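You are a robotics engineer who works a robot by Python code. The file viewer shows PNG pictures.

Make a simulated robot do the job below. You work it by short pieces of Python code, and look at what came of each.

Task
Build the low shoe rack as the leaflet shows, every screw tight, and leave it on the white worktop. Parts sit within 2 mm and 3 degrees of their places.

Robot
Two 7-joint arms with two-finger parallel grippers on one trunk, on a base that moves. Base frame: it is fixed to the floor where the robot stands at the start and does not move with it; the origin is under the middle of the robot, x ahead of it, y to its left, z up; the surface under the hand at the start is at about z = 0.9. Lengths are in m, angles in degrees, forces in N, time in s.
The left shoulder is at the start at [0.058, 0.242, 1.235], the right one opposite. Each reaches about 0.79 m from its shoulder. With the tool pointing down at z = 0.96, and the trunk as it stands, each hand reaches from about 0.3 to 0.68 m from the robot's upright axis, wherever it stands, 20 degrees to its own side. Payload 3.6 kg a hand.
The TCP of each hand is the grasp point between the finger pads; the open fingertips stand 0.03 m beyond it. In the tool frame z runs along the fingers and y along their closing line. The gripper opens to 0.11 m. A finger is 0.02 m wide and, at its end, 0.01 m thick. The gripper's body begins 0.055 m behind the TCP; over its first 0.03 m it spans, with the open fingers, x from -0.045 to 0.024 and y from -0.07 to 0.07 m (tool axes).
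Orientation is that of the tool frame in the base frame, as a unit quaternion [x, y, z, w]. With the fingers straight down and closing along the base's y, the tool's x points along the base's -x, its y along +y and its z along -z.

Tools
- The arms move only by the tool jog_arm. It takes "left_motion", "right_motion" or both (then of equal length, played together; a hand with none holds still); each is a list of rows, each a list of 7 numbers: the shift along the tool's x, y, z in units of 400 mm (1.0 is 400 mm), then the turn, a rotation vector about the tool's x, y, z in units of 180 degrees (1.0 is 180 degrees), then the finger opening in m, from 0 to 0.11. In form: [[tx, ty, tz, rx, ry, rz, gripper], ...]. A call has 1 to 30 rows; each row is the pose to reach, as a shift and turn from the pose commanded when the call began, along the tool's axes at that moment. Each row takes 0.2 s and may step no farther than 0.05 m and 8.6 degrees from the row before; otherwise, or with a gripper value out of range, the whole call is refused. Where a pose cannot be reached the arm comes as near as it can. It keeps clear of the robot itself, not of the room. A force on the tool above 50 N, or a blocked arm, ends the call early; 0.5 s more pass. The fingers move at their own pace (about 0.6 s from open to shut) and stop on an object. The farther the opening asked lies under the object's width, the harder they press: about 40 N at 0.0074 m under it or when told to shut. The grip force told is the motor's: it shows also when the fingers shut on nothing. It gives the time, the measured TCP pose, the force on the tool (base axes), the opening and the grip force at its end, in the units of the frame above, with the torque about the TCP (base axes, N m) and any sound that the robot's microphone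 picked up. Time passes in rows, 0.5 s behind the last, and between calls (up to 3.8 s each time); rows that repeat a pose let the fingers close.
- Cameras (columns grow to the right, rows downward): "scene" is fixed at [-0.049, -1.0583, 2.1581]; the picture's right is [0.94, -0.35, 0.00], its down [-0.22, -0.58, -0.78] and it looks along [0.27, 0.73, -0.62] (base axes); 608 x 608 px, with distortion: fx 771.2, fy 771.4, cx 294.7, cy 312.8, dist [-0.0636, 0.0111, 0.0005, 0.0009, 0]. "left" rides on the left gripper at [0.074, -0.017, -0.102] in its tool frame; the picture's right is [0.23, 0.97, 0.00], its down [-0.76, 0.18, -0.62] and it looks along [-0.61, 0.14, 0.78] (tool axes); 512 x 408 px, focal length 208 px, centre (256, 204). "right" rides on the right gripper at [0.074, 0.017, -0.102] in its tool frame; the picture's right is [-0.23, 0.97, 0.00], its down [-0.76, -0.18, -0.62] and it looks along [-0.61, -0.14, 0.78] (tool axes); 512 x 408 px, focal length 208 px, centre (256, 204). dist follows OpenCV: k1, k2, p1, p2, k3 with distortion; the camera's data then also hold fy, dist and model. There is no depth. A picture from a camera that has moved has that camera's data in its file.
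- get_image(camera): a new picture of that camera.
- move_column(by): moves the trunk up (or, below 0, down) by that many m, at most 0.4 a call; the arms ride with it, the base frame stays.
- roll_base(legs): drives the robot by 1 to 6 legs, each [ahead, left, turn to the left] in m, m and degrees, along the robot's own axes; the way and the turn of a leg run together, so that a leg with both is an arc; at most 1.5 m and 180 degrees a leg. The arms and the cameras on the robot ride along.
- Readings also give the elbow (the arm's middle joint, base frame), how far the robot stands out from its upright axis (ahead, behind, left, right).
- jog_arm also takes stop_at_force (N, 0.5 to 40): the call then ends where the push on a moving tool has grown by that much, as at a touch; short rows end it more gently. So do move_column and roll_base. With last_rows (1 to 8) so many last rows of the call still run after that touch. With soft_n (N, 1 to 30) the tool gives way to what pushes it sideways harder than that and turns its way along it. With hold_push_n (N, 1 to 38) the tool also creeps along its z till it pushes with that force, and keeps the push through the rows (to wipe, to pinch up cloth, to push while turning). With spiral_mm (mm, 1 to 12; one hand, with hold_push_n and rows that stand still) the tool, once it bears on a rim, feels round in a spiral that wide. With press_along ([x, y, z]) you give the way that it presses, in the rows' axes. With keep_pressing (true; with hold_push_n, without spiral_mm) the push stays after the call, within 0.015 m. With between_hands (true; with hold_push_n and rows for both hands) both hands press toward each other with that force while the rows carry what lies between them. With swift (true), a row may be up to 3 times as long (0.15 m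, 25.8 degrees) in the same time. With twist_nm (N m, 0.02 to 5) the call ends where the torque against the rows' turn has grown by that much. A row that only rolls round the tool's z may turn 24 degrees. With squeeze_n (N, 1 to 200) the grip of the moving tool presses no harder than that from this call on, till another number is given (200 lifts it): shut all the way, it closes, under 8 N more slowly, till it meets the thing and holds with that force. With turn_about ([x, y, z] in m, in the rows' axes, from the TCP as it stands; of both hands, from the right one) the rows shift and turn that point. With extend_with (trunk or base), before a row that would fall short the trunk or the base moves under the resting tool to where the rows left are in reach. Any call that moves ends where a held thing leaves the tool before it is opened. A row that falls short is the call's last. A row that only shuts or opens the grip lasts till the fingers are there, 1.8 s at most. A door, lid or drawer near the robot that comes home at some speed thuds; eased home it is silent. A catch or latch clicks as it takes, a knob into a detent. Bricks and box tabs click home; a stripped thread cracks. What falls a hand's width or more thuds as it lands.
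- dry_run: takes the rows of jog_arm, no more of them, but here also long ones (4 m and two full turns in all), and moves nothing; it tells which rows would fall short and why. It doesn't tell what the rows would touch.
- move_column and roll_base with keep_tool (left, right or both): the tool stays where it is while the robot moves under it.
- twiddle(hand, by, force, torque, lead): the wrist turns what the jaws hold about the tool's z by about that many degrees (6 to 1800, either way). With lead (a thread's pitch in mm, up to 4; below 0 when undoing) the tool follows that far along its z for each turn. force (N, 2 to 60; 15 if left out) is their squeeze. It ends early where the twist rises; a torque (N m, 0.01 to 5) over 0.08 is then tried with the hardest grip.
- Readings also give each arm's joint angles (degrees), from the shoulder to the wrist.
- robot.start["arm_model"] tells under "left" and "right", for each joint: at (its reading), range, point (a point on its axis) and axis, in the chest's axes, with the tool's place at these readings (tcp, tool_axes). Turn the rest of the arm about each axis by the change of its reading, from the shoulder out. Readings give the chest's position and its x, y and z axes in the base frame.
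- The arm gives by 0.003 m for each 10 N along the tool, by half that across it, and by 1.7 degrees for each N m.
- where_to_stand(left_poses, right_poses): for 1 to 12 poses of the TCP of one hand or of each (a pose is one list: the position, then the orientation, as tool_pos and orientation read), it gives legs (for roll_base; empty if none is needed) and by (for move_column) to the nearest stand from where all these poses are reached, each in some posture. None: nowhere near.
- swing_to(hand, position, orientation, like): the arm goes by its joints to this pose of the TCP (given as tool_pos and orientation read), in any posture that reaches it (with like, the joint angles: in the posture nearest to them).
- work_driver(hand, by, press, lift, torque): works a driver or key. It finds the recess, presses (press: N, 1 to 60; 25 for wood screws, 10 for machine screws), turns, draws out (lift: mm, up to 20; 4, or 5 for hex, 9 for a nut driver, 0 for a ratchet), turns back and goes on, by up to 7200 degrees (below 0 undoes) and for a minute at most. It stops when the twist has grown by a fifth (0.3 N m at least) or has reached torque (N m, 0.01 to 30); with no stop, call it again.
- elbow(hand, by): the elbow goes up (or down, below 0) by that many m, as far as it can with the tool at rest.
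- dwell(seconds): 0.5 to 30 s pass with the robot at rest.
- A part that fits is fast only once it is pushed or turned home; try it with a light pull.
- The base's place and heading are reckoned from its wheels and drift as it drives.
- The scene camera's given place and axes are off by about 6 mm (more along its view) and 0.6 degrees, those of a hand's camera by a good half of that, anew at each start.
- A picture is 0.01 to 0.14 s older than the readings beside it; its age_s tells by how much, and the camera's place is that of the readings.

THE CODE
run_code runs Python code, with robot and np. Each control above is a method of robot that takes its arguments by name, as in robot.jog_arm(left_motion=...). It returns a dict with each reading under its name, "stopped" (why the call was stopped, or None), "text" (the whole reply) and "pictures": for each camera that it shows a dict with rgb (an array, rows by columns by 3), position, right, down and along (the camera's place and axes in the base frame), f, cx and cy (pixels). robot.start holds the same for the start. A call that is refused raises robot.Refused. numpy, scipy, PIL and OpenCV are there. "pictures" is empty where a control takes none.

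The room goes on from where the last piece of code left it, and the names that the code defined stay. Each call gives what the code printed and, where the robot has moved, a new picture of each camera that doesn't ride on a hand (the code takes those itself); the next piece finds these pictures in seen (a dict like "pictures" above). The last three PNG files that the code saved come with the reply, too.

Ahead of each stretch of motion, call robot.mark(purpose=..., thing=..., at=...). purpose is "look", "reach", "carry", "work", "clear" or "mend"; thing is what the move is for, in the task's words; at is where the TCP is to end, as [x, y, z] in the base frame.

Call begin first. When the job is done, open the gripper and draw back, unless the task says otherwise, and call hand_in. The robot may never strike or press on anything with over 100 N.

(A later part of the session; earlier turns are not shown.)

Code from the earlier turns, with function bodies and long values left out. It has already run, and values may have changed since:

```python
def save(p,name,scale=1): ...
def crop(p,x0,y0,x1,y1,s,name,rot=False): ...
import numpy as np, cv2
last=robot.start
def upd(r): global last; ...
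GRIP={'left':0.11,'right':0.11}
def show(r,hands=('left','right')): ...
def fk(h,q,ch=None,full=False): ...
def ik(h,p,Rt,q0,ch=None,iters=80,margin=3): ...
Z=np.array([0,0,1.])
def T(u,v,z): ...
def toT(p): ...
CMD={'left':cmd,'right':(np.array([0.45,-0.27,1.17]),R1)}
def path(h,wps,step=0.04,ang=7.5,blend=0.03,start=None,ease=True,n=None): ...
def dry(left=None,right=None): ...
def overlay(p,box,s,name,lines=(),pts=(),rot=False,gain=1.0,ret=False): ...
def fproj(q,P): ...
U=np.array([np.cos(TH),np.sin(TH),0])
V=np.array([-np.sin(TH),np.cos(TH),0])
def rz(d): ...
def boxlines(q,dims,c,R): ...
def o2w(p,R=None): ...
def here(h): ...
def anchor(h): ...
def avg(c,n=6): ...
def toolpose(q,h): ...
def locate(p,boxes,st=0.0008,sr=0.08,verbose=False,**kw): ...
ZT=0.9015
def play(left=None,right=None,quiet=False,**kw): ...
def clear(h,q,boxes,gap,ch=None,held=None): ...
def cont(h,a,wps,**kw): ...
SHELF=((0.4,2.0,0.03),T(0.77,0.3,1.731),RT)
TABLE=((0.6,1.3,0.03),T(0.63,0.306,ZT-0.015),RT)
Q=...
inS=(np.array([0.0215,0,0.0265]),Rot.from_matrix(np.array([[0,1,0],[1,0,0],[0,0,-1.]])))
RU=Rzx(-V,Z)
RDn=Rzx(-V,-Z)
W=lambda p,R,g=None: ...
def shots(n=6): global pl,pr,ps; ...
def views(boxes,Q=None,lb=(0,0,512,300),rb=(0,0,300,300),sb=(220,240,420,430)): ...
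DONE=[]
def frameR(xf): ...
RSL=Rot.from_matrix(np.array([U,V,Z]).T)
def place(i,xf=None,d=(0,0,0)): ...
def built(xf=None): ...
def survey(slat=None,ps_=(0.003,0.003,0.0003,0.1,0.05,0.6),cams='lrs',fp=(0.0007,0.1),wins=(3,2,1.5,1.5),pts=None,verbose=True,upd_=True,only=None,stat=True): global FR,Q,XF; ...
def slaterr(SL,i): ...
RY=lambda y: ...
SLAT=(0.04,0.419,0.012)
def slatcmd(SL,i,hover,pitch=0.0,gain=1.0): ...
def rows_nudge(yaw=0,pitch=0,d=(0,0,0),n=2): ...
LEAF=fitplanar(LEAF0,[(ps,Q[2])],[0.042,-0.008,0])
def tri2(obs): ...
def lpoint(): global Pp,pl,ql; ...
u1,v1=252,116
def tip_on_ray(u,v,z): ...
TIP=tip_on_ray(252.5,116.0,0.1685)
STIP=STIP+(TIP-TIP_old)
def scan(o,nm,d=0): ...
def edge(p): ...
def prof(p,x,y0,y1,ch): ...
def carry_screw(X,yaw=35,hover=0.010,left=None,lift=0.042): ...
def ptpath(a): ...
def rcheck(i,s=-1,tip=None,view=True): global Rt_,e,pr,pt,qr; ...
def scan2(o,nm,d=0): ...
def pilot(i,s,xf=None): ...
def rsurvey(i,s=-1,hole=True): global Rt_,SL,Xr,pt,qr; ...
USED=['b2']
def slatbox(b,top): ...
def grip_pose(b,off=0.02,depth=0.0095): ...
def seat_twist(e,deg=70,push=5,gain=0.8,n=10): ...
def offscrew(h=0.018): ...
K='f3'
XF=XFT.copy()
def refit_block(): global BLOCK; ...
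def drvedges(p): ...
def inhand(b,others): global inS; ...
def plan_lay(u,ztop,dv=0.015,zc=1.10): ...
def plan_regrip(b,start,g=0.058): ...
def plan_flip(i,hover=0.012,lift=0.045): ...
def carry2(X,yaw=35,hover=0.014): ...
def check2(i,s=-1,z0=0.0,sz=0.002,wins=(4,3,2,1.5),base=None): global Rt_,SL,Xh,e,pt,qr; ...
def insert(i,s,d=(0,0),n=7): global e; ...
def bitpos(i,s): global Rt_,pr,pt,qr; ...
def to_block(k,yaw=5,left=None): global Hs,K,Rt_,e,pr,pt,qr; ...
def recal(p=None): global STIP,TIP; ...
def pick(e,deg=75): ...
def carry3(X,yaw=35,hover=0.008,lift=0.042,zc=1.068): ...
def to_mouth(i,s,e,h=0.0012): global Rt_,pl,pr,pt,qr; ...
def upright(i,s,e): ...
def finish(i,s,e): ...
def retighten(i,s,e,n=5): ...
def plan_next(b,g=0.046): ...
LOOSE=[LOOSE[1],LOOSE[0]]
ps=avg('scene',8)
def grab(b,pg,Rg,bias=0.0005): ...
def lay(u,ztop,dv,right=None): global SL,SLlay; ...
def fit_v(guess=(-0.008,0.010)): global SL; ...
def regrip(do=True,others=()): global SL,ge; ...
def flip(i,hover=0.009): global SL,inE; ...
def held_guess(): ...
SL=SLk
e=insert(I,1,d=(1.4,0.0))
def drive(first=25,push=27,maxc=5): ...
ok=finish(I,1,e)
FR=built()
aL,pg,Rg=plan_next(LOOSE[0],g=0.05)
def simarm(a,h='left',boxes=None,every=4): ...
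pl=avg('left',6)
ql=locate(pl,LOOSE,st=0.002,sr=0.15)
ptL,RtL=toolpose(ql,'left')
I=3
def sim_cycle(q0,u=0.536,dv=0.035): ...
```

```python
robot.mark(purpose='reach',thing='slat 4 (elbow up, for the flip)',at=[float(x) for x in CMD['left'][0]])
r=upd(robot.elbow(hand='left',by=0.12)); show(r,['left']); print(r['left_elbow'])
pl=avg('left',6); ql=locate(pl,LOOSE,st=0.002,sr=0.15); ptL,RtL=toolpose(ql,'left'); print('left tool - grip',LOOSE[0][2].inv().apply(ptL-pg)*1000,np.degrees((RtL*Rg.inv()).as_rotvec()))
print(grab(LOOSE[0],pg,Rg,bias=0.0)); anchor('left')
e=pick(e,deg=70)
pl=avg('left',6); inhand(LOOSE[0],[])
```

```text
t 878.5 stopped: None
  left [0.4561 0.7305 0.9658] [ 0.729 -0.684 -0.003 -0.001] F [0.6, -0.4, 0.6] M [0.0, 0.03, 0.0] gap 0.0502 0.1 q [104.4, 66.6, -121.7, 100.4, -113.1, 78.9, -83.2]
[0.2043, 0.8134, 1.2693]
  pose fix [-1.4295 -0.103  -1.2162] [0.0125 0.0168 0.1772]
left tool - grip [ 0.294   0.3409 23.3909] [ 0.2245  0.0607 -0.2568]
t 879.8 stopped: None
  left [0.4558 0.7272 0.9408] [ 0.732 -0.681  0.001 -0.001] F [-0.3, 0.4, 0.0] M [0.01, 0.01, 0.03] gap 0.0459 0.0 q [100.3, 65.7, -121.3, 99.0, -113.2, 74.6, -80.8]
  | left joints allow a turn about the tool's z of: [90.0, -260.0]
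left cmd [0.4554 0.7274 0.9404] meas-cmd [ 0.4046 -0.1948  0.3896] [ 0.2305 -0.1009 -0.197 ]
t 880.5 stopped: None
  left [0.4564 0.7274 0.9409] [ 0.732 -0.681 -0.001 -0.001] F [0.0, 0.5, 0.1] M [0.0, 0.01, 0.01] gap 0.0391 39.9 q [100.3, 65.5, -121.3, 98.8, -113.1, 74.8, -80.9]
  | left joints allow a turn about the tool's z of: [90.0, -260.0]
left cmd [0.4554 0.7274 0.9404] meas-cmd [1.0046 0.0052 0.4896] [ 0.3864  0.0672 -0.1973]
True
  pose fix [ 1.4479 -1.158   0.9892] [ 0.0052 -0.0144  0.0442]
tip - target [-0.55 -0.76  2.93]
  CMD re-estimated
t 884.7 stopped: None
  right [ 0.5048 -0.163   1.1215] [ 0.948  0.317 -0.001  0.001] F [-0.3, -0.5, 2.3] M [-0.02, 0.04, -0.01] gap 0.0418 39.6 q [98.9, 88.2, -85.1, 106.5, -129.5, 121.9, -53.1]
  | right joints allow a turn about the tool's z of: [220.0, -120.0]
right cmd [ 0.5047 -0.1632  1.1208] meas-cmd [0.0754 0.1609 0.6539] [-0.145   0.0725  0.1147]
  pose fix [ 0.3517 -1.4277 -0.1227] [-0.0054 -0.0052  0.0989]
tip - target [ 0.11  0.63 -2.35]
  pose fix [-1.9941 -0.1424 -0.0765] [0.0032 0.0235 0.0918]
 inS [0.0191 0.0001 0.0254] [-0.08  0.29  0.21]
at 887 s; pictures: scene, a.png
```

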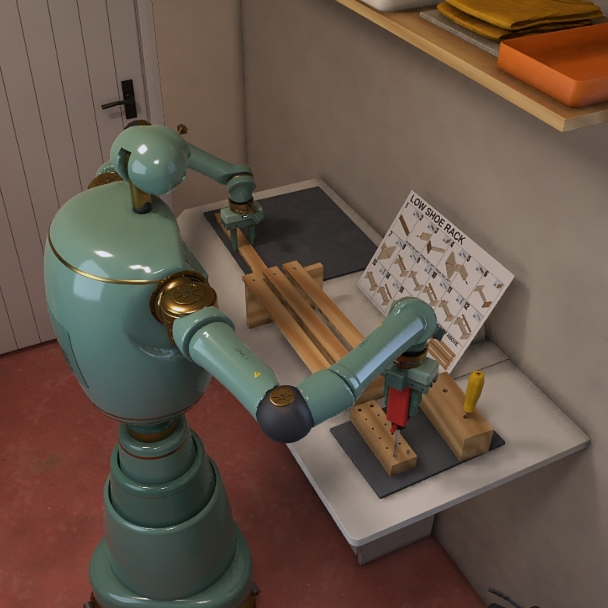

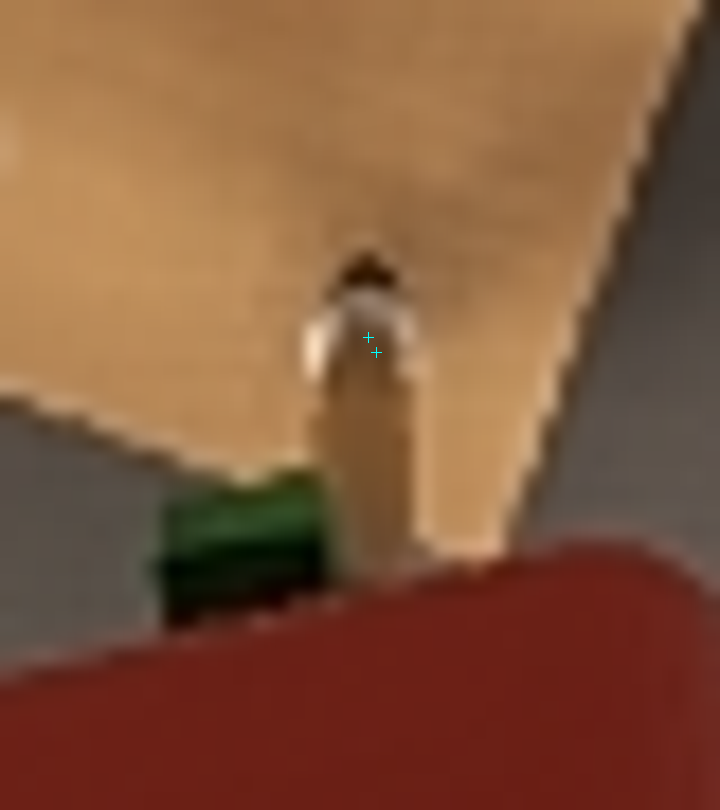

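```python
import inspect
print(K, USED, len(LOOSE), XF, ZT)
show() if False else None
print(here('left'), here('right'))
```

```text
f5 ['b2', 'f3', 'b3', 'f4', 'b4'] 1 [ 0.509   0.1653 -0.0074  0.0005  0.0586  0.0094 -0.0007 -0.0001] 0.9015
(array([0.4569, 0.7274, 0.9409]), Rotation.from_matrix(array([[ 0.0727, -0.9973,  0.0019],
                            [-0.9973, -0.0727,  0.0034],
                            [-0.0032, -0.0022, -1.    ]]))) (array([ 0.5047, -0.1633,  1.1216]), Rotation.from_matrix(array([[ 0.7998,  0.6003,  0.0017],
                            [ 0.6003, -0.7998, -0.0019],
                            [ 0.0002,  0.0025, -1.    ]])))
at 889 s; pictures: none, as the robot has not moved
```

```python
print(I, LOOSE, [ (toT(b[1]).round(4)) for b in FR])
shots(4); save(ps['rgb'],'s.png') if False else None
```

```text
3 [((0.04, 0.419, 0.012), array([0.4531, 0.7095, 0.9153]), Rotation.from_matrix(array([[ 0.9976, -0.0699,  0.    ],
                            [ 0.0699,  0.9976,  0.    ],
                            [ 0.    ,  0.    ,  1.    ]])))] [array([0.5094, 0.1653, 0.9594]), array([0.5102, 0.3458, 0.9658]), array([ 0.5076, -0.0152,  0.9658]), array([0.4252, 0.1656, 1.0368]), array([0.481 , 0.1658, 1.0368]), array([0.537 , 0.1648, 1.0368])]
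at 892 s; pictures: none, as the robot has not moved
```

```python
USED.append(K); CUR=LOOSE.pop(0)
p0,R0=CMD['right']; aR=path('right',[(p0+Z*0.048,R0,0.0)],step=0.012)
lay(0.537, ZT+XF[6]+0.142, 0.035, right=aR)
print(toT(SL[1]), np.degrees(SL[2].as_rotvec()))
SL=survey(SL,ps_=(0.002,0.003,0.0005,0.1,0.2,0.5),only=dict(r=list(range(len(FR)+2))),verbose=False,wins=(4,3,2,1.5)); print(toT(SL[1]), np.degrees(SL[2].as_rotvec()))
views([SL]+FR,Q,lb=(0,0,512,408),rb=(156,100,356,300),sb=(180,220,420,430))
```

```text
18 [0.061 0.02  0.02  0.072 0.018 0.008 0.212]
every row is in reach
t 898.7 stopped: None
  left [0.5113 0.2808 1.083 ] [ 0.745 -0.667  0.002  0.001] F [-0.7, 0.4, -1.1] M [0.01, -0.02, -0.01] gap 0.0391 40.0 q [107.8, 2.5, -102.6, 86.1, -104.7, 94.3, -38.6]
  right [ 0.5053 -0.1642  1.1679] [0.949 0.316 0.    0.   ] F [0.7, -0.7, -2.8] M [0.01, -0.02, -0.02] gap 0.0418 40.1 q [103.6, 86.2, -80.5, 104.2, -136.6, 136.7, -62.1]
  | left joints allow a turn about the tool's z of: [130.0, -240.0]
  | right joints allow a turn about the tool's z of: [230.0, -110.0]
left cmd [0.5121 0.2797 1.0821] meas-cmd [-0.81    1.116   0.8632] [-0.2382 -0.0946 -0.1134]
right cmd [ 0.5047 -0.1632  1.1688] meas-cmd [ 0.5754 -1.0391 -0.9461] [ 0.      0.     -0.0303]
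  CMD re-estimated
t 900.0 stopped: stopped in row 3 (left hand): the force on the tool changed by as much as was asked; the commanded pose now lies on the row's line, as far along as the tool got
  left [0.5113 0.2801 1.0755] [ 0.745 -0.667  0.002  0.001] F [0.5, 0.1, -0.4] M [0.03, 0.02, -0.04] gap 0.0391 40.1 q [107.0, 2.4, -103.1, 86.1, -105.2, 93.5, -38.1]
  | left joints allow a turn about the tool's z of: [130.0, -230.0]
  | stopped in row 3 (left hand): the force on the tool changed by as much as was asked; the commanded pose now lies on the row's line, as far along as the tool got
left cmd [0.5112 0.2798 1.0749] meas-cmd [0.1161 0.293  0.5914] [-0.2382 -0.0946 -0.1134]
[0.5365 0.2002 1.0488] [0.     0.     6.1962]
 frame [-0.2  -0.72] 0.047  slat [0.22 1.74 0.31] [-0.02  0.03  0.02] sd [0.25 0.85 0.33]  pn [[0.8, -1.0, 1.8], [0.2, -1.5, 0.9], [-0.8, -0.5, 0.9]]
[0.5367 0.2019 1.0491] [-0.022   0.0297  6.2127]
at 900 s; pictures: scene, a.png, b.png, c.png
```

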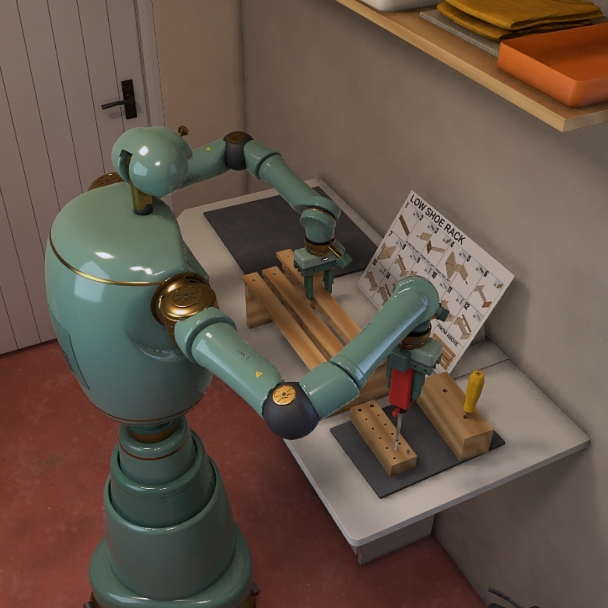

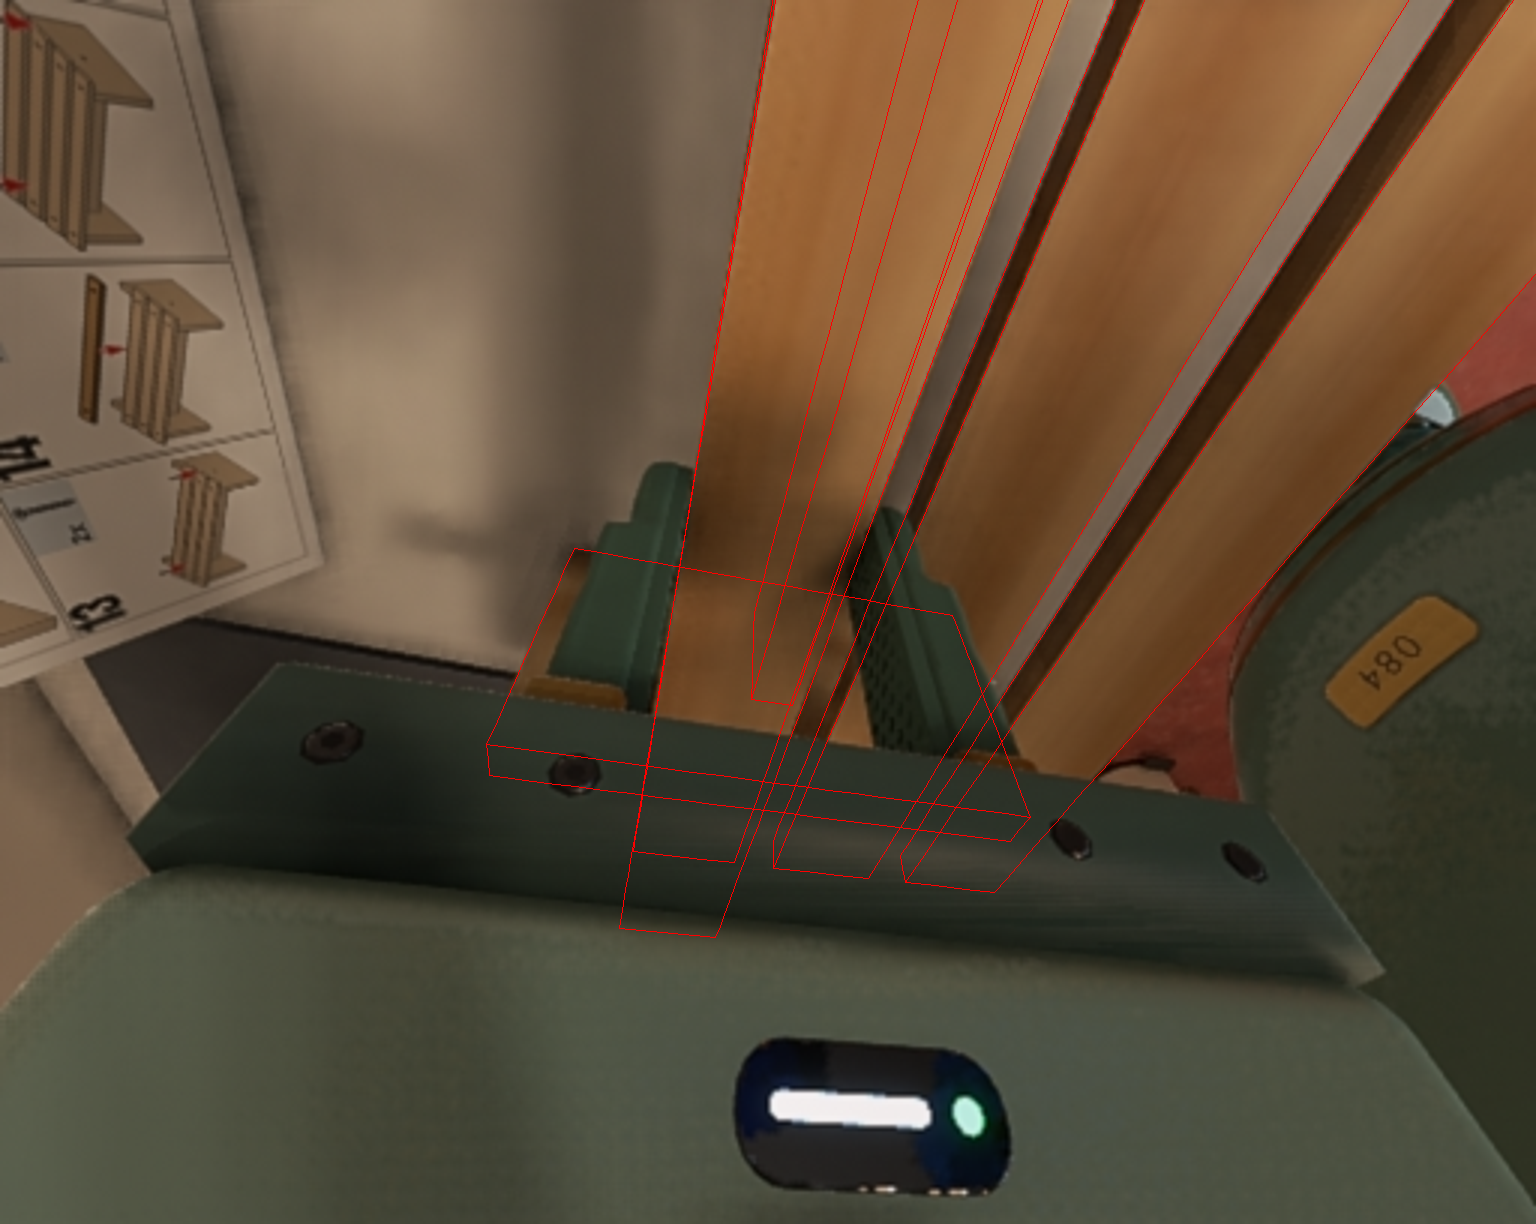

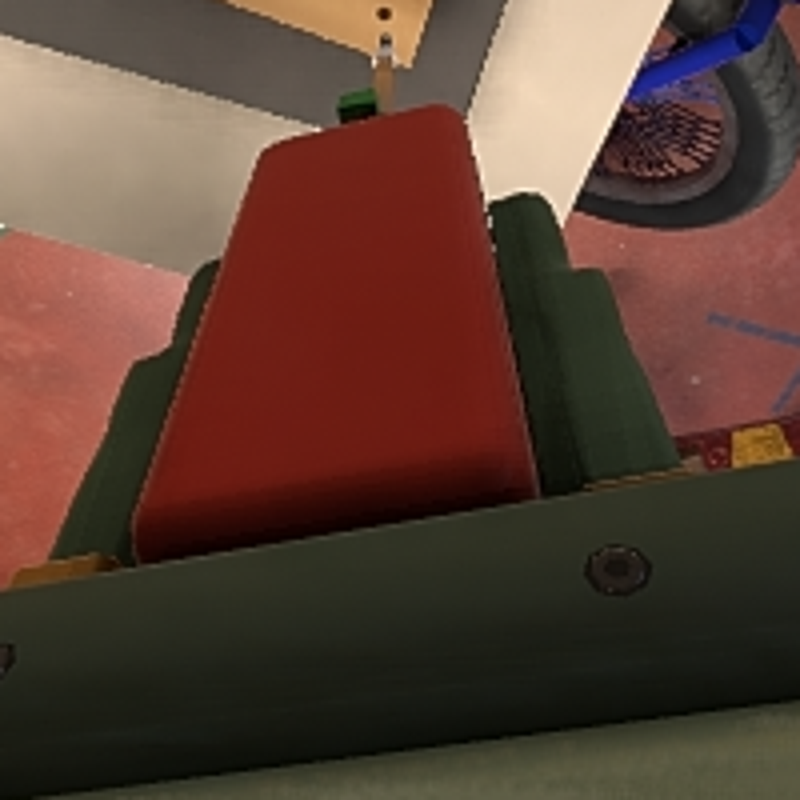

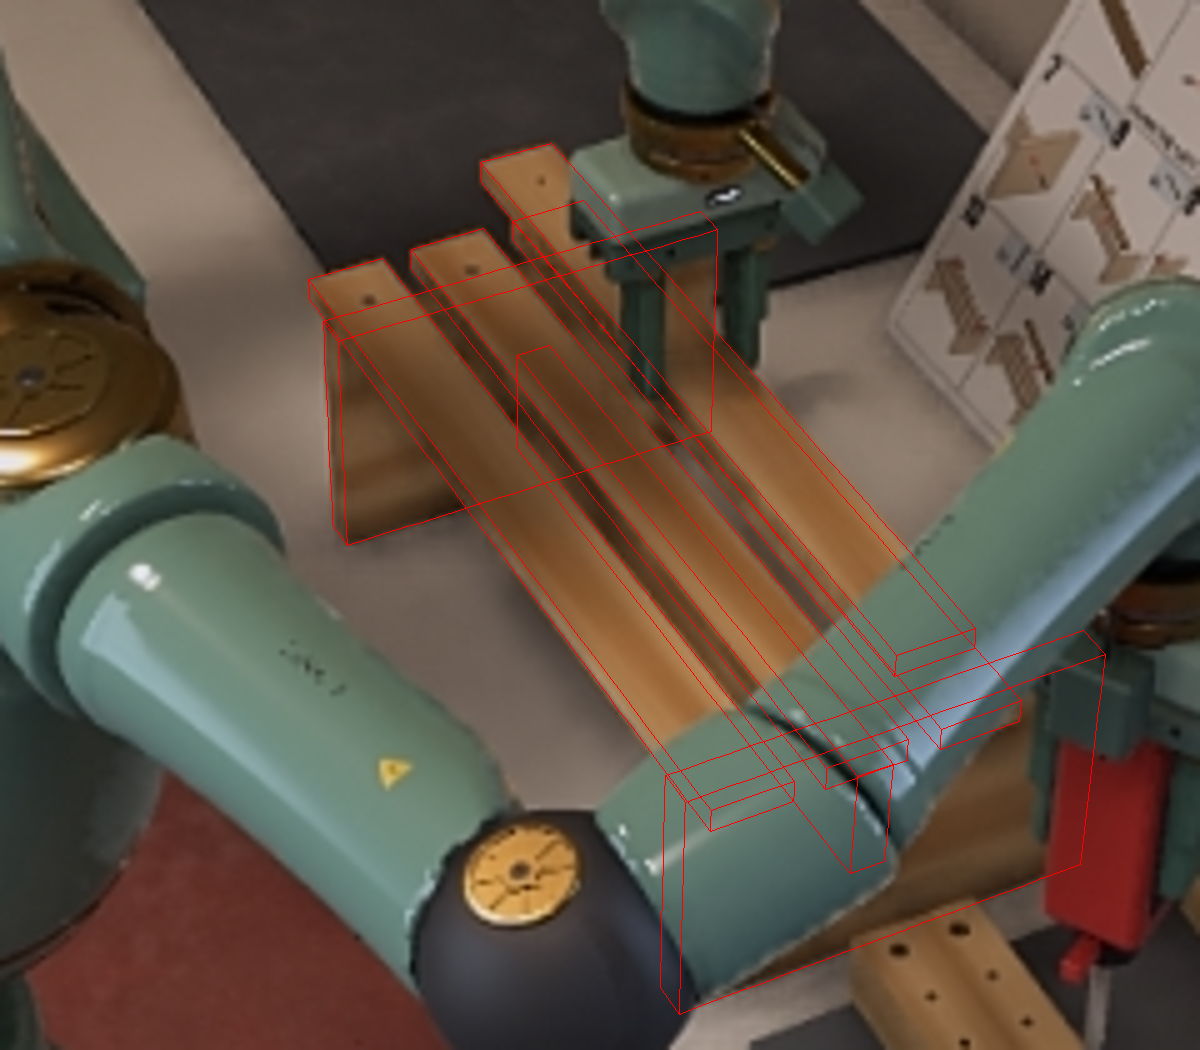

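```python
pt,Rt_=toolpose(Q[1],'right')
overlay(Q[1],(u1-20,v1-25,u1+20,v1+25),16,'a.png',pts=fproj(Q[1],np.array([pt+Rt_.apply(STIP),pt+Rt_.apply(TIP)])),gain=1.0)
regrip(do=False)
```

```text
[0.093 0.061 0.24  0.065 0.04  0.041 0.017 0.205]
 ik [[ 107.    2. -103.   86. -105.   93.  -38.]
 [ 108.   24.  -96.  101. -102.   92.  -21.]
 [  96.   47.  -86.  106.  -90.   84.    4.]
 [  81.   62.  -79.  106.  -70.   71.   26.]
 [  68.   64.  -78.   96.  -45.   71.   37.]] [ 58.  60. -79.  90. -27.  72.  47.] 9.101309897731985e-05 arm [0.093 0.061 0.24  0.065 0.04  0.041 0.205 0.049]
every row is in reach
at 900 s; pictures: scene, a.png
```

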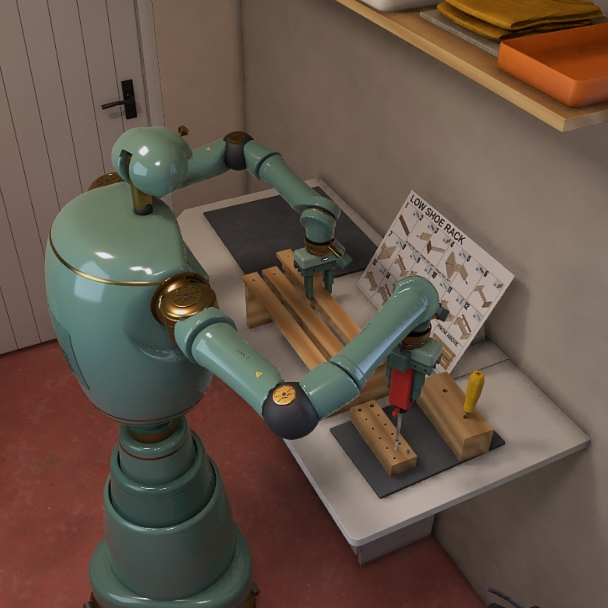

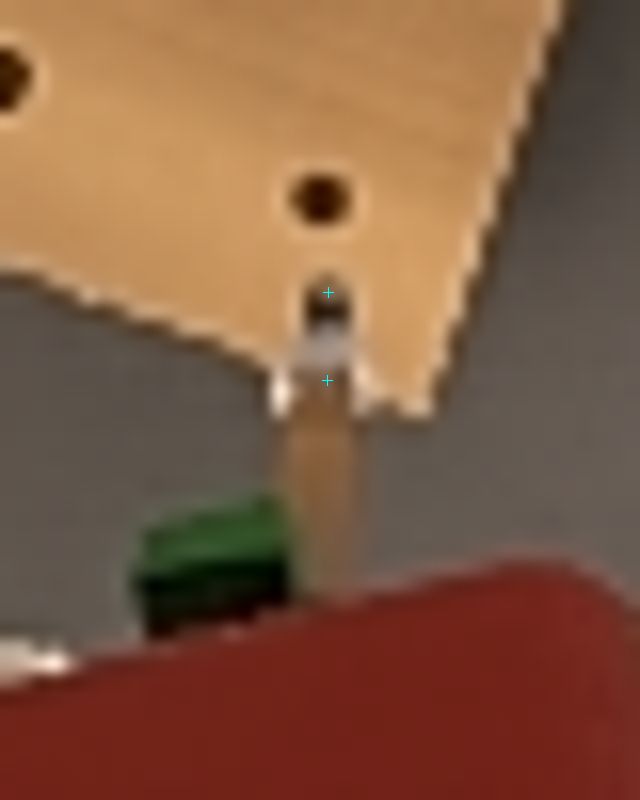

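```python
regrip()
```

```text
[0.093 0.061 0.24  0.065 0.04  0.041 0.017 0.205]
 ik [[ 107.    2. -103.   86. -105.   93.  -38.]
 [ 108.   24.  -96.  101. -102.   92.  -21.]
 [  96.   47.  -86.  106.  -90.   84.    4.]
 [  81.   62.  -79.  106.  -70.   71.   26.]
 [  68.   64.  -78.   96.  -45.   71.   37.]] [ 58.  60. -79.  90. -27.  72.  47.] 9.101309897731985e-05 arm [0.093 0.061 0.24  0.065 0.04  0.041 0.205 0.049]
every row is in reach
t 906.7 stopped: None
  left [0.4866 0.5168 1.0431] [ 0.47   0.527 -0.472  0.528] F [0.0, 0.0, -0.6] M [0.03, 0.03, 0.03] gap 0.0574 0.0 q [57.9, 59.4, -78.6, 90.1, -26.8, 71.6, 46.3]
  | left joints allow a turn about the tool's z of: [240.0, -160.0]
left cmd [0.4856 0.5155 1.0436] meas-cmd [ 0.9572  1.3404 -0.4701] [-0.1747  0.0478  0.2006]
 frame [-0.18 -0.16] 0.071  slat [-0.49  0.68 -0.27] [-0.02 -0.03 -0.26] sd [0.56 0.72 0.4 ]  pn [[-0.5, -2.0, 0.1], [0.2, -1.4, 0.8], [-1.0, -0.8, 1.1]]
[0.5362 0.2026 1.0488]
tool in slat [-0.0001  0.2524 -0.0051] [-0.1373  0.118   0.2933]
at 907 s; pictures: scene, a.png, c.png
```

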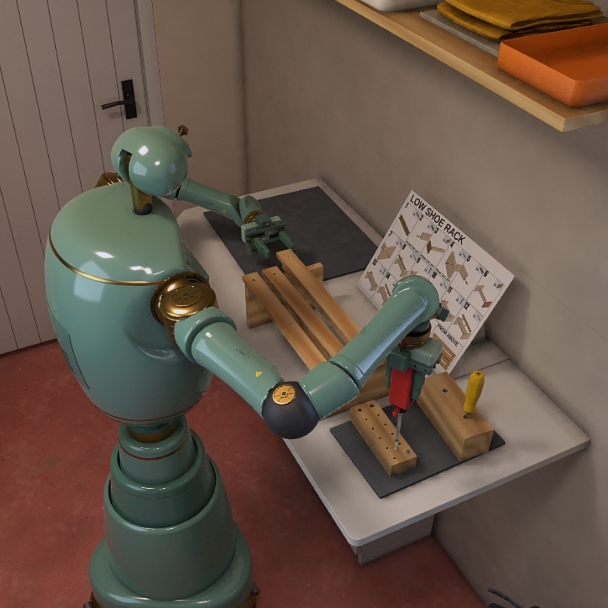

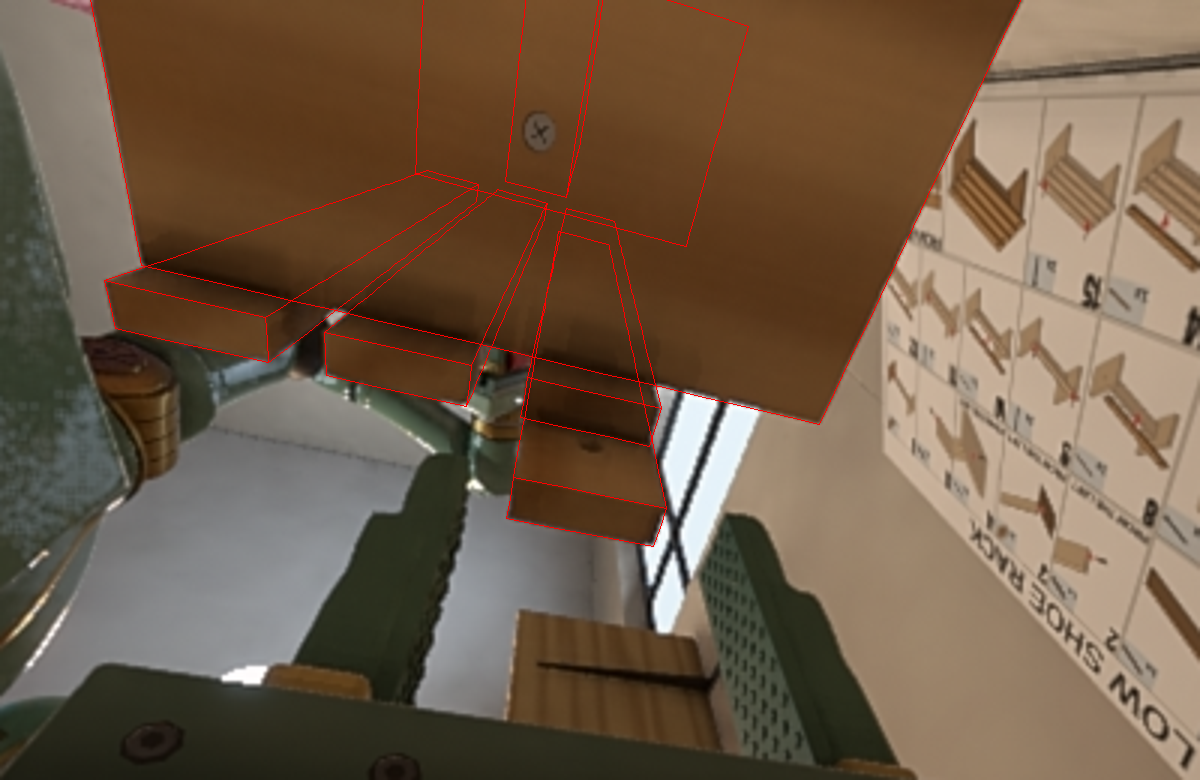

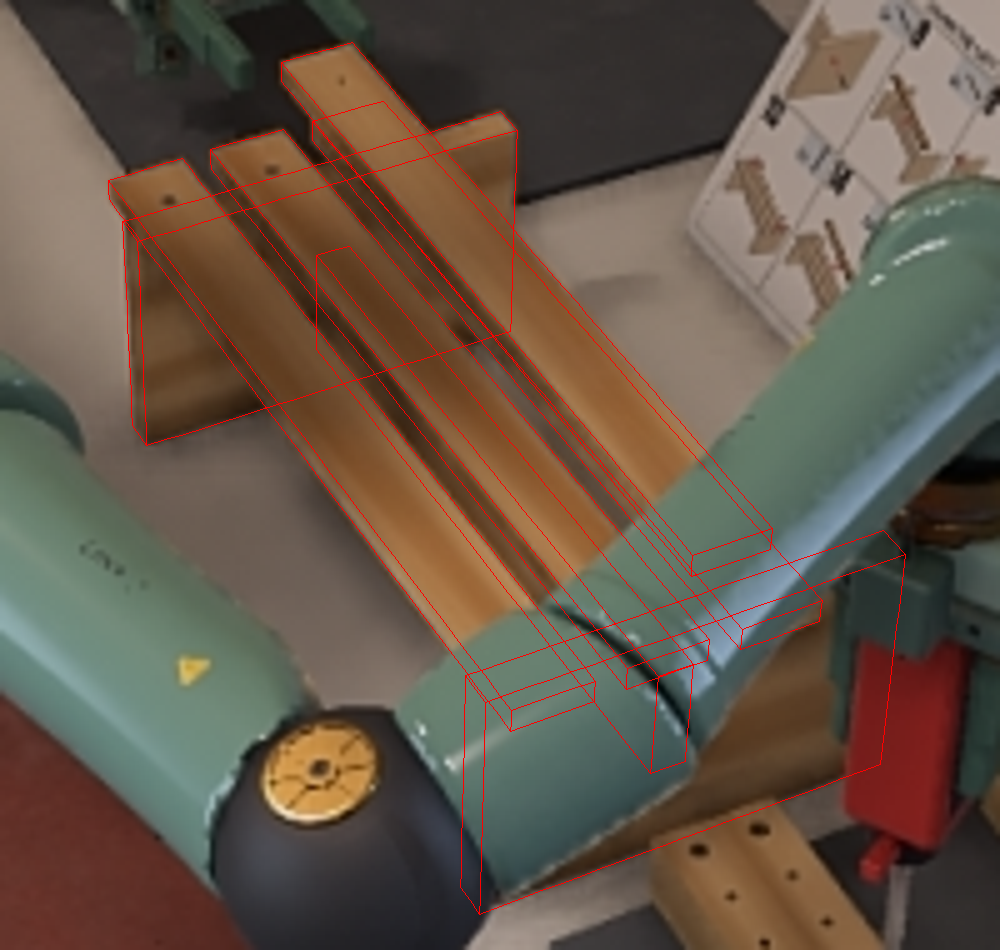

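```python
ok=flip(3); print(ok)
if ok:
    shots(8); b=held_guess(); SL=survey(b,ps_=(0.0015,0.001,0.0015,0.5,0.4,0.6),only=dict(r=list(range(len(FR)+2))),verbose=False,wins=(3,2,1.5)); slaterr(SL,3)
    views([SL]+FR,Q,lb=(60,0,460,260),rb=None,sb=(220,240,420,430))
```

```text
flip clearance (array([0.074, 0.009, 0.009, 0.078, 0.037, 0.016, 0.167]), np.float64(0.51)) [0.069 0.01  0.356 0.064 0.016 0.002] 27
t 909.0 stopped: None
  left [0.4895 0.4794 1.0455] [ 0.475  0.527 -0.472  0.524] F [0.6, 0.5, 1.9] M [0.01, -0.03, 0.03] gap 0.0391 40.3 q [58.2, 56.6, -78.7, 93.5, -26.1, 64.4, 50.1]
  | left joints allow a turn about the tool's z of: [240.0, -160.0]
left cmd [0.4897 0.4777 1.0432] meas-cmd [-0.1822  1.6655  2.3038] [ 0.1649  0.1334 -0.0235]
 frame [-0.01 -0.01] 0.035  slat [-1.2   0.    0.01] [-0.    0.01  0.33] sd [0.62 0.63 0.42]  pn [[0.3, -1.2, 0.7], [0.2, -1.5, 0.6], [-1.0, -0.7, 1.0]]
 tool in slat [ 0.0008  0.2155 -0.0032]
t 914.9 stopped: None
  left [0.549  0.4481 1.0502] [ 0.53  -0.47   0.526  0.471] F [0.1, -1.0, -1.2] M [0.22, 0.03, 0.03] gap 0.0391 40.4 q [44.4, 38.1, -46.8, 81.7, -58.4, 73.2, -110.3]
  | left joints allow a turn about the tool's z of: [60.0, -340.0]
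left cmd [0.5501 0.4457 1.0513] meas-cmd [-1.0668  2.4085 -1.0624] [0.1552 0.2958 0.036 ]
True
  pose fix [ 0.8146 -1.8647  0.0415] [ 0.0673 -0.0174 -0.007 ]
 frame [-0.03 -0.04] -0.022  slat [-1.32 -0.32 -0.26] [-0.09 -0.01 -0.15] sd [0.3  0.44 0.25]  pn [[0.2, -2.1, -0.3], [0.2, -1.3, 0.8], [-1.0, -0.8, 1.1]]
 left hole [ 0.95 -0.79 11.08]  right hole [ 0.61 -0.78  8.39]  rot [ 0.43  0.32 -0.05]
at 915 s; pictures: scene, a.png, c.png
```

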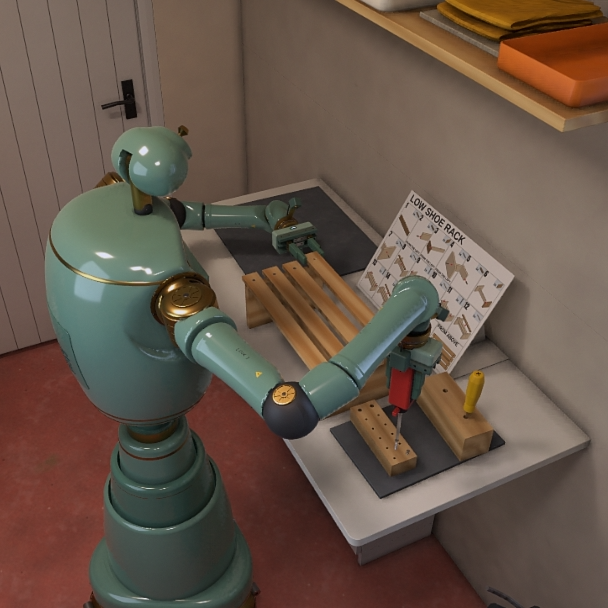

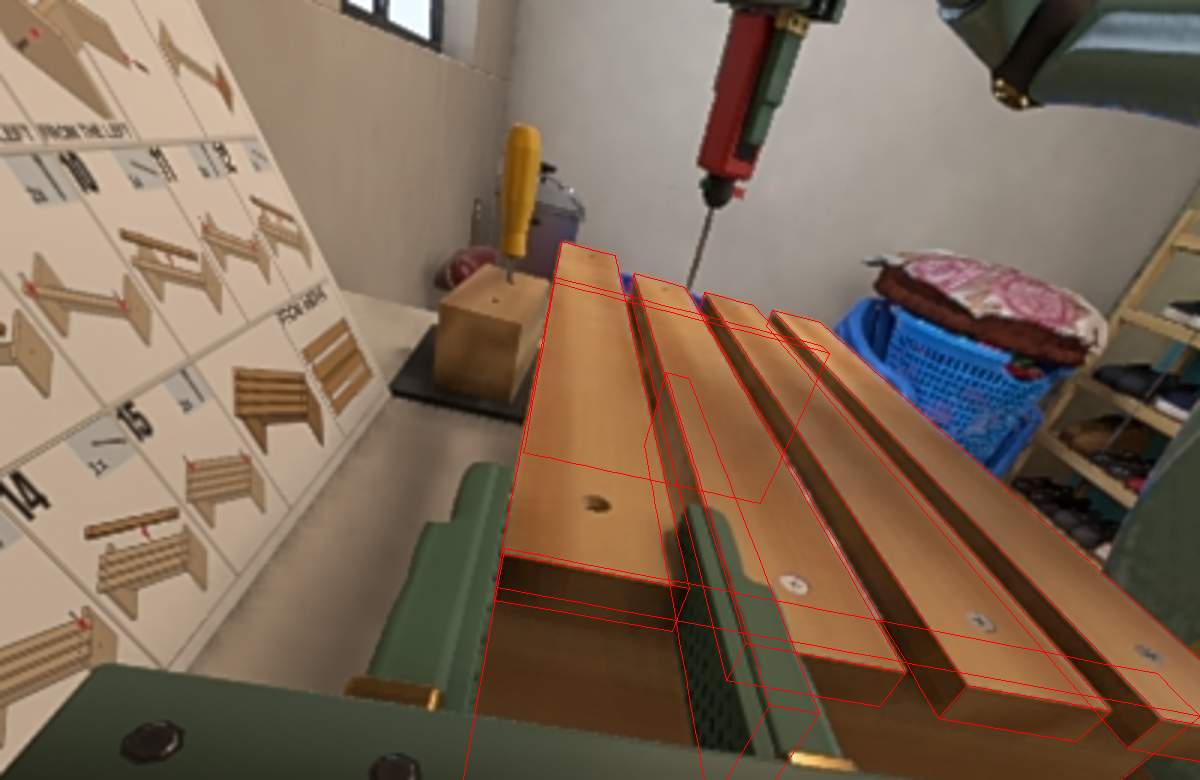

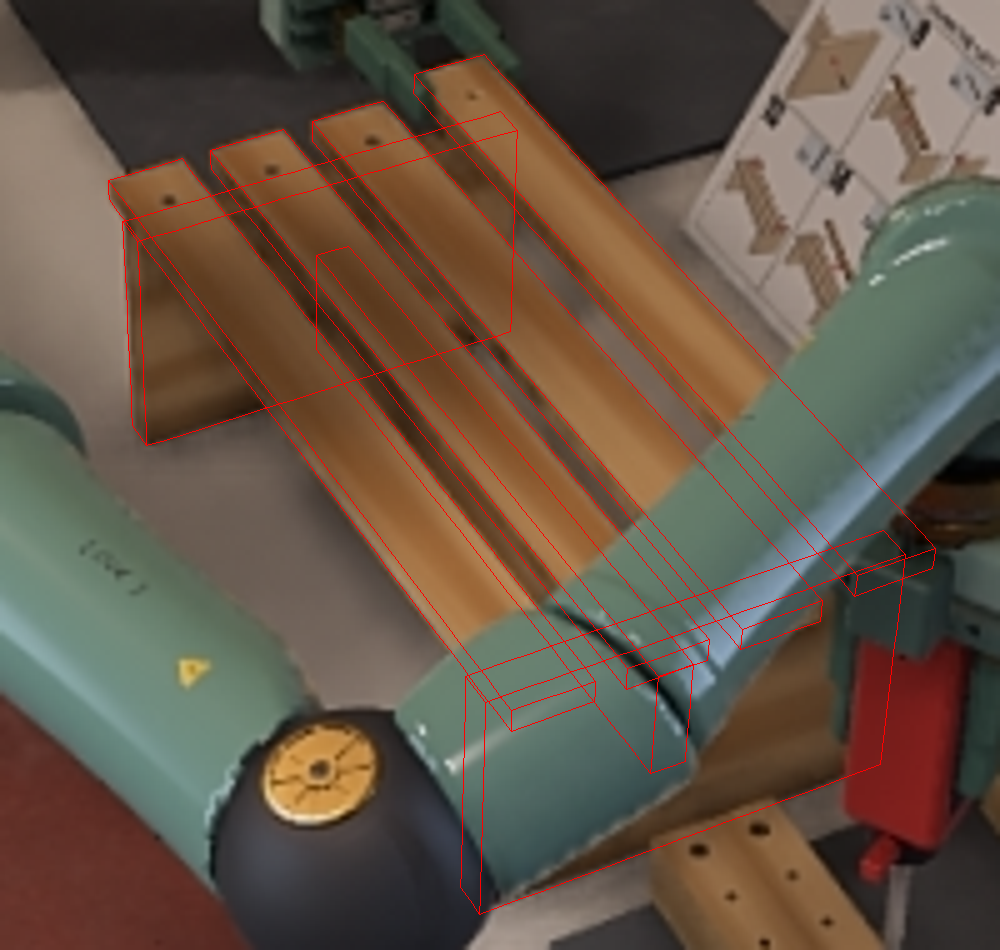

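```python
I=3
aR=carry2(pilot(I,-1)+Z*0.012,yaw=35,hover=0.011); pL,RL_=slatcmd(SL,I,0.0025)
print([ (np.round(o[0],3),round(o[1],3)) for o in ptpath(aR)])
q=np.array(last['right_joint angles']); 
for p,R,g in aR: q,e_=ik('right',p,R,q)
print(q.round(),e_, clear('right',q,[LEAF,SHELF,TABLE],0.04))
dry(right=aR)
print(pL-CMD['left'][0], np.degrees((RL_*CMD['left'][1].inv()).as_rotvec()))
```

```text
[(array([ 0.479, -0.215,  0.988]), 0.176), (array([ 0.484, -0.206,  1.016]), 0.162), (array([ 0.489, -0.198,  1.044]), 0.153), (array([ 0.499, -0.179,  1.057]), 0.135), (array([ 0.514, -0.153,  1.059]), 0.109), (array([ 0.529, -0.128,  1.061]), 0.084), (array([ 0.543, -0.102,  1.063]), 0.06), (array([ 0.558, -0.076,  1.065]), 0.036), (array([ 0.573, -0.05 ,  1.067]), 0.016), (array([ 0.586, -0.026,  1.061]), 0.01), (array([ 0.592, -0.017,  1.054]), 0.003)]
[ 107.   46.  -74.   88. -147.  153.  -55.] 3.12080816036873e-06 [np.float64(0.2520448312563008), np.float64(0.2154730150914338), np.float64(0.3189588124942479)]
every row is in reach
[-0.001   0.0007 -0.0089] [-0.3888 -0.366   0.0517]
at 915 s; pictures: scene
```

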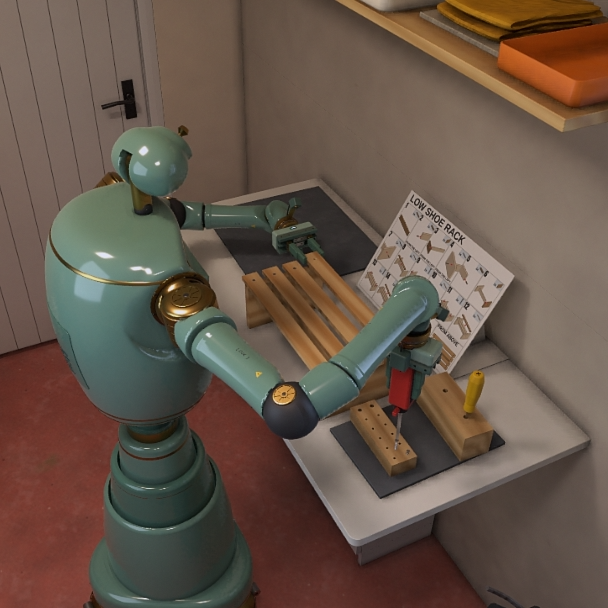

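```python
print([j['range'] for j in robot.start['arm_model']['right']['joints']] if 'joints' in robot.start['arm_model']['right'] else robot.start['arm_model']['right'])
q0=q.copy()
for s in (-1,1):
  for yaw in (35,15,55):
    for h in (0.025,0.0,-0.028):
        qq=q0.copy(); 
        for t in np.linspace(0,1,12):
            X=pilot(3,-1)*(1-t)+pilot(3,s)*t+Z*(0.012+h)
            p,R,g=W(X-RY(yaw).apply(STIP),RY(yaw),0.0); qq,e_=ik('right',p,R,qq)
        print(s,yaw,h,qq.round(),round(e_*1000,2))
```

```text
{'at': [121.17, 18.99, -95.28, 100.72, -100.56, 107.73, -134.06], 'range': [[-66.0, 170.0], [-23.0, 147.0], [-147.0, 147.0], [2.0, 144.0], [-164.0, 164.0], [-164.0, 164.0], [-172.0, 172.0]], 'point': [[0.0194, -0.1739, 0.0002], [0.0194, -0.2419, 0.0002], [0.0951, -0.2724, 0.046], [0.2813, -0.316, 0.1556], [0.3217, -0.2293, 0.1698], [0.3548, -0.0363, 0.1691], [0.3606, -0.0363, 0.1144]], 'axis': [[0.0, -1.0, -0.0002], [0.5179, 0.0001, -0.8554], [0.8089, -0.3254, 0.4897], [-0.4901, 0.0869, 0.8673], [0.1686, 0.9857, -0.0035], [-0.5659, 0.6023, -0.5631], [0.1061, 0.0005, -0.9944]], 'slides': [False, False, False, False, False, False, False], 'tcp': [0.3749, -0.0362, -0.0199], 'tool_axes': [[-0.9944, -0.0003, -0.1061], [-0.0004, 1.0, 0.0004], [0.1061, 0.0005, -0.9944]]}
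-1 35 0.025 [ 110.   46.  -76.   86. -147.  155.  -57.] 0.01
-1 35 0.0 [ 105.   47.  -73.   89. -147.  152.  -54.] 0.0
-1 35 -0.028 [  99.   48.  -70.   92. -148.  149.  -51.] 0.02
-1 15 0.025 [ 108.   45.  -73.   86. -152.  159.  -40.] 0.02
-1 15 0.0 [ 103.   46.  -70.   89. -152.  157.  -37.] 0.11
-1 15 -0.028 [  97.   47.  -67.   92. -153.  154.  -34.] 0.01
-1 55 0.025 [ 112.   46.  -79.   86. -142.  151.  -73.] 0.19
-1 55 0.0 [ 107.   47.  -76.   89. -142.  148.  -70.] 0.03
-1 55 -0.028 [ 102.   48.  -73.   92. -143.  145.  -67.] 0.06
1 35 0.025 [ 109.  -13.  -67.   46. -155.  150.  -35.] 0.02
1 35 0.0 [ 105.  -12.  -67.   51. -156.  148.  -31.] 0.15
1 35 -0.028 [ 101.  -11.  -66.   55. -157.  145.  -28.] 0.12
1 15 0.025 [ 108.  -14.  -65.   46. -161.  153.  -18.] 0.02
1 15 0.0 [ 104.  -12.  -64.   51. -161.  151.  -14.] 0.15
1 15 -0.028 [ 100.  -11.  -65.   55. -161.  148.  -10.] 0.11
1 55 0.025 [ 111.  -13.  -71.   46. -148.  146.  -52.] 0.02
1 55 0.0 [ 107.  -11.  -70.   51. -149.  144.  -48.] 0.15
1 55 -0.028 [ 102.  -10.  -70.   55. -151.  142.  -45.] 0.12
at 915 s; pictures: none, as the robot has not moved
```

```python
aR=carry2(pilot(I,-1)+Z*0.012,yaw=40,hover=0.011)
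aL=path('left',[(pL,RL_,0.0)],step=0.003); print(len(aL))
robot.mark(purpose='carry',thing='slat 4 onto the sides, 30 mm screw over its right hole',at=[float(x) for x in aR[-1][0]])
play(left=aL,right=aR)
out=check2(I,z0=0.002,base=place(I))
```

```text
4
t 918.2 stopped: None
  left [0.5479 0.4472 1.0431] [ 0.526 -0.469  0.53   0.471] F [-0.1, 0.0, -0.4] M [0.21, 0.03, 0.01] gap 0.0391 39.7 q [43.3, 37.4, -46.7, 80.3, -58.2, 74.0, -112.9]
  right [0.5957 0.0533 1.2503] [ 0.918  0.397  0.    -0.001] F [0.0, 0.1, -2.9] M [0.02, 0.0, 0.01] gap 0.0418 39.6 q [114.8, 47.2, -85.9, 87.6, -130.7, 139.9, -50.3]
  | left joints allow a turn about the tool's z of: [60.0, -340.0]
  | right joints allow a turn about the tool's z of: [240.0, -130.0]
left cmd [0.549  0.4464 1.0424] meas-cmd [-1.1367  0.8325  0.6878] [0.0518 0.2321 0.0442]
right cmd [0.5949 0.0526 1.2505] meas-cmd [ 0.8067  0.651  -0.1624] [ 0.1051  0.0456 -0.0907]
 frame [0.24 0.2 ] -0.044  slat [-0.38 -0.54  1.06] [-0.15 -0.02 -0.17] sd [0.26 0.31 0.19]  pn [[0.1, -0.5, -0.5], [0.4, -0.6, 0.7], [-1.1, -1.3, 1.4]]
 left hole [-0.23 -0.68  2.6 ]  right hole [-1.   -0.68  3.52]  rot [-0.15 -0.02 -0.12]
 point-hole [ 2.56 -1.13  8.31]  bit-hole [ 2.95 -1.11 35.51]  bit-pilot [ 1.95 -1.77] lean [-0.08  0.03]
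at 918 s; pictures: scene, a.png
```

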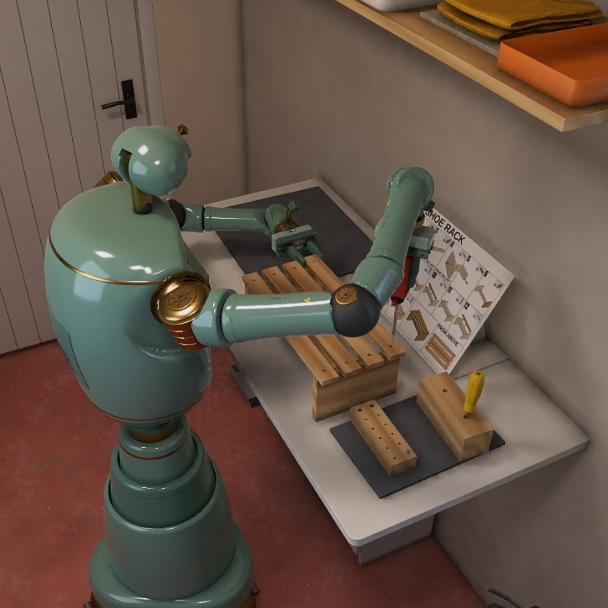

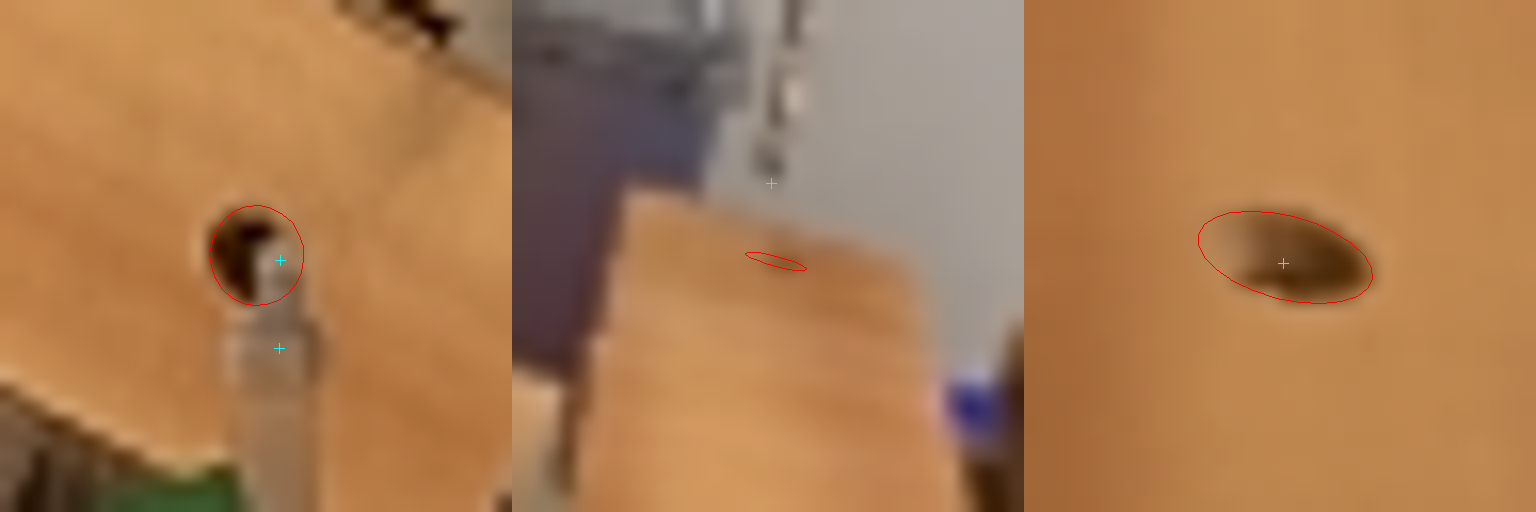

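```python
aL=rows_nudge(yaw=0.12,pitch=0.35,d=(0.25,0.7,-3.6),n=3)
p0,R0=CMD['right']; d=T(-1.4,1.6,-9.3)*0.001
aR=[(p0+d*t,R0,0.0) for t in (0.33,0.67,1)]
robot.mark(purpose='carry',thing='slat 4 onto the sides, 30 mm screw to its right hole',at=[float(x) for x in aR[-1][0]])
play(left=aL,right=aR)
out=check2(I,z0=0.0,sz=0.001,base=SL,wins=(3,2,1.5))
```

```text
t 919.1 stopped: None
  left [0.5494 0.4482 1.0391] [ 0.527 -0.469  0.529  0.471] F [1.4, 0.1, -0.2] M [0.18, 0.04, 0.02] gap 0.0391 40.4 q [43.2, 37.4, -46.8, 80.0, -58.3, 74.3, -113.3]
  right [0.593  0.0535 1.2408] [ 0.918  0.397  0.    -0.001] F [-0.7, 0.0, -3.7] M [0.01, -0.02, 0.0] gap 0.0418 39.9 q [113.2, 47.9, -85.1, 89.4, -130.5, 138.8, -48.5]
  | left joints allow a turn about the tool's z of: [60.0, -340.0]
  | right joints allow a turn about the tool's z of: [240.0, -130.0]
left cmd [0.5491 0.4471 1.039 ] meas-cmd [0.2685 1.117  0.0801] [-0.1882  0.3117 -0.0748]
right cmd [0.5933 0.0541 1.2412] meas-cmd [-0.3137 -0.572  -0.3624] [ 0.1051  0.0456 -0.0907]
 frame [0.04 0.11] 0.01  slat [0.   1.   0.21] [ 0.02 -0.   -0.03] sd [0.27 0.34 0.19]  pn [[-0.2, -2.3, -0.3], [1.5, -1.0, -0.6], [-1.2, -1.4, 1.5]]
 left hole [-0.15  0.19  0.27]  right hole [-1.17  0.2   0.14]  rot [ 0.02 -0.   -0.16]
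 point-hole [ 0.1  -0.87  1.31]  bit-hole [ 0.52 -0.88 28.51]  bit-pilot [-0.65 -0.68] lean [-0.12  0.1 ]
at 919 s; pictures: scene, a.png
```

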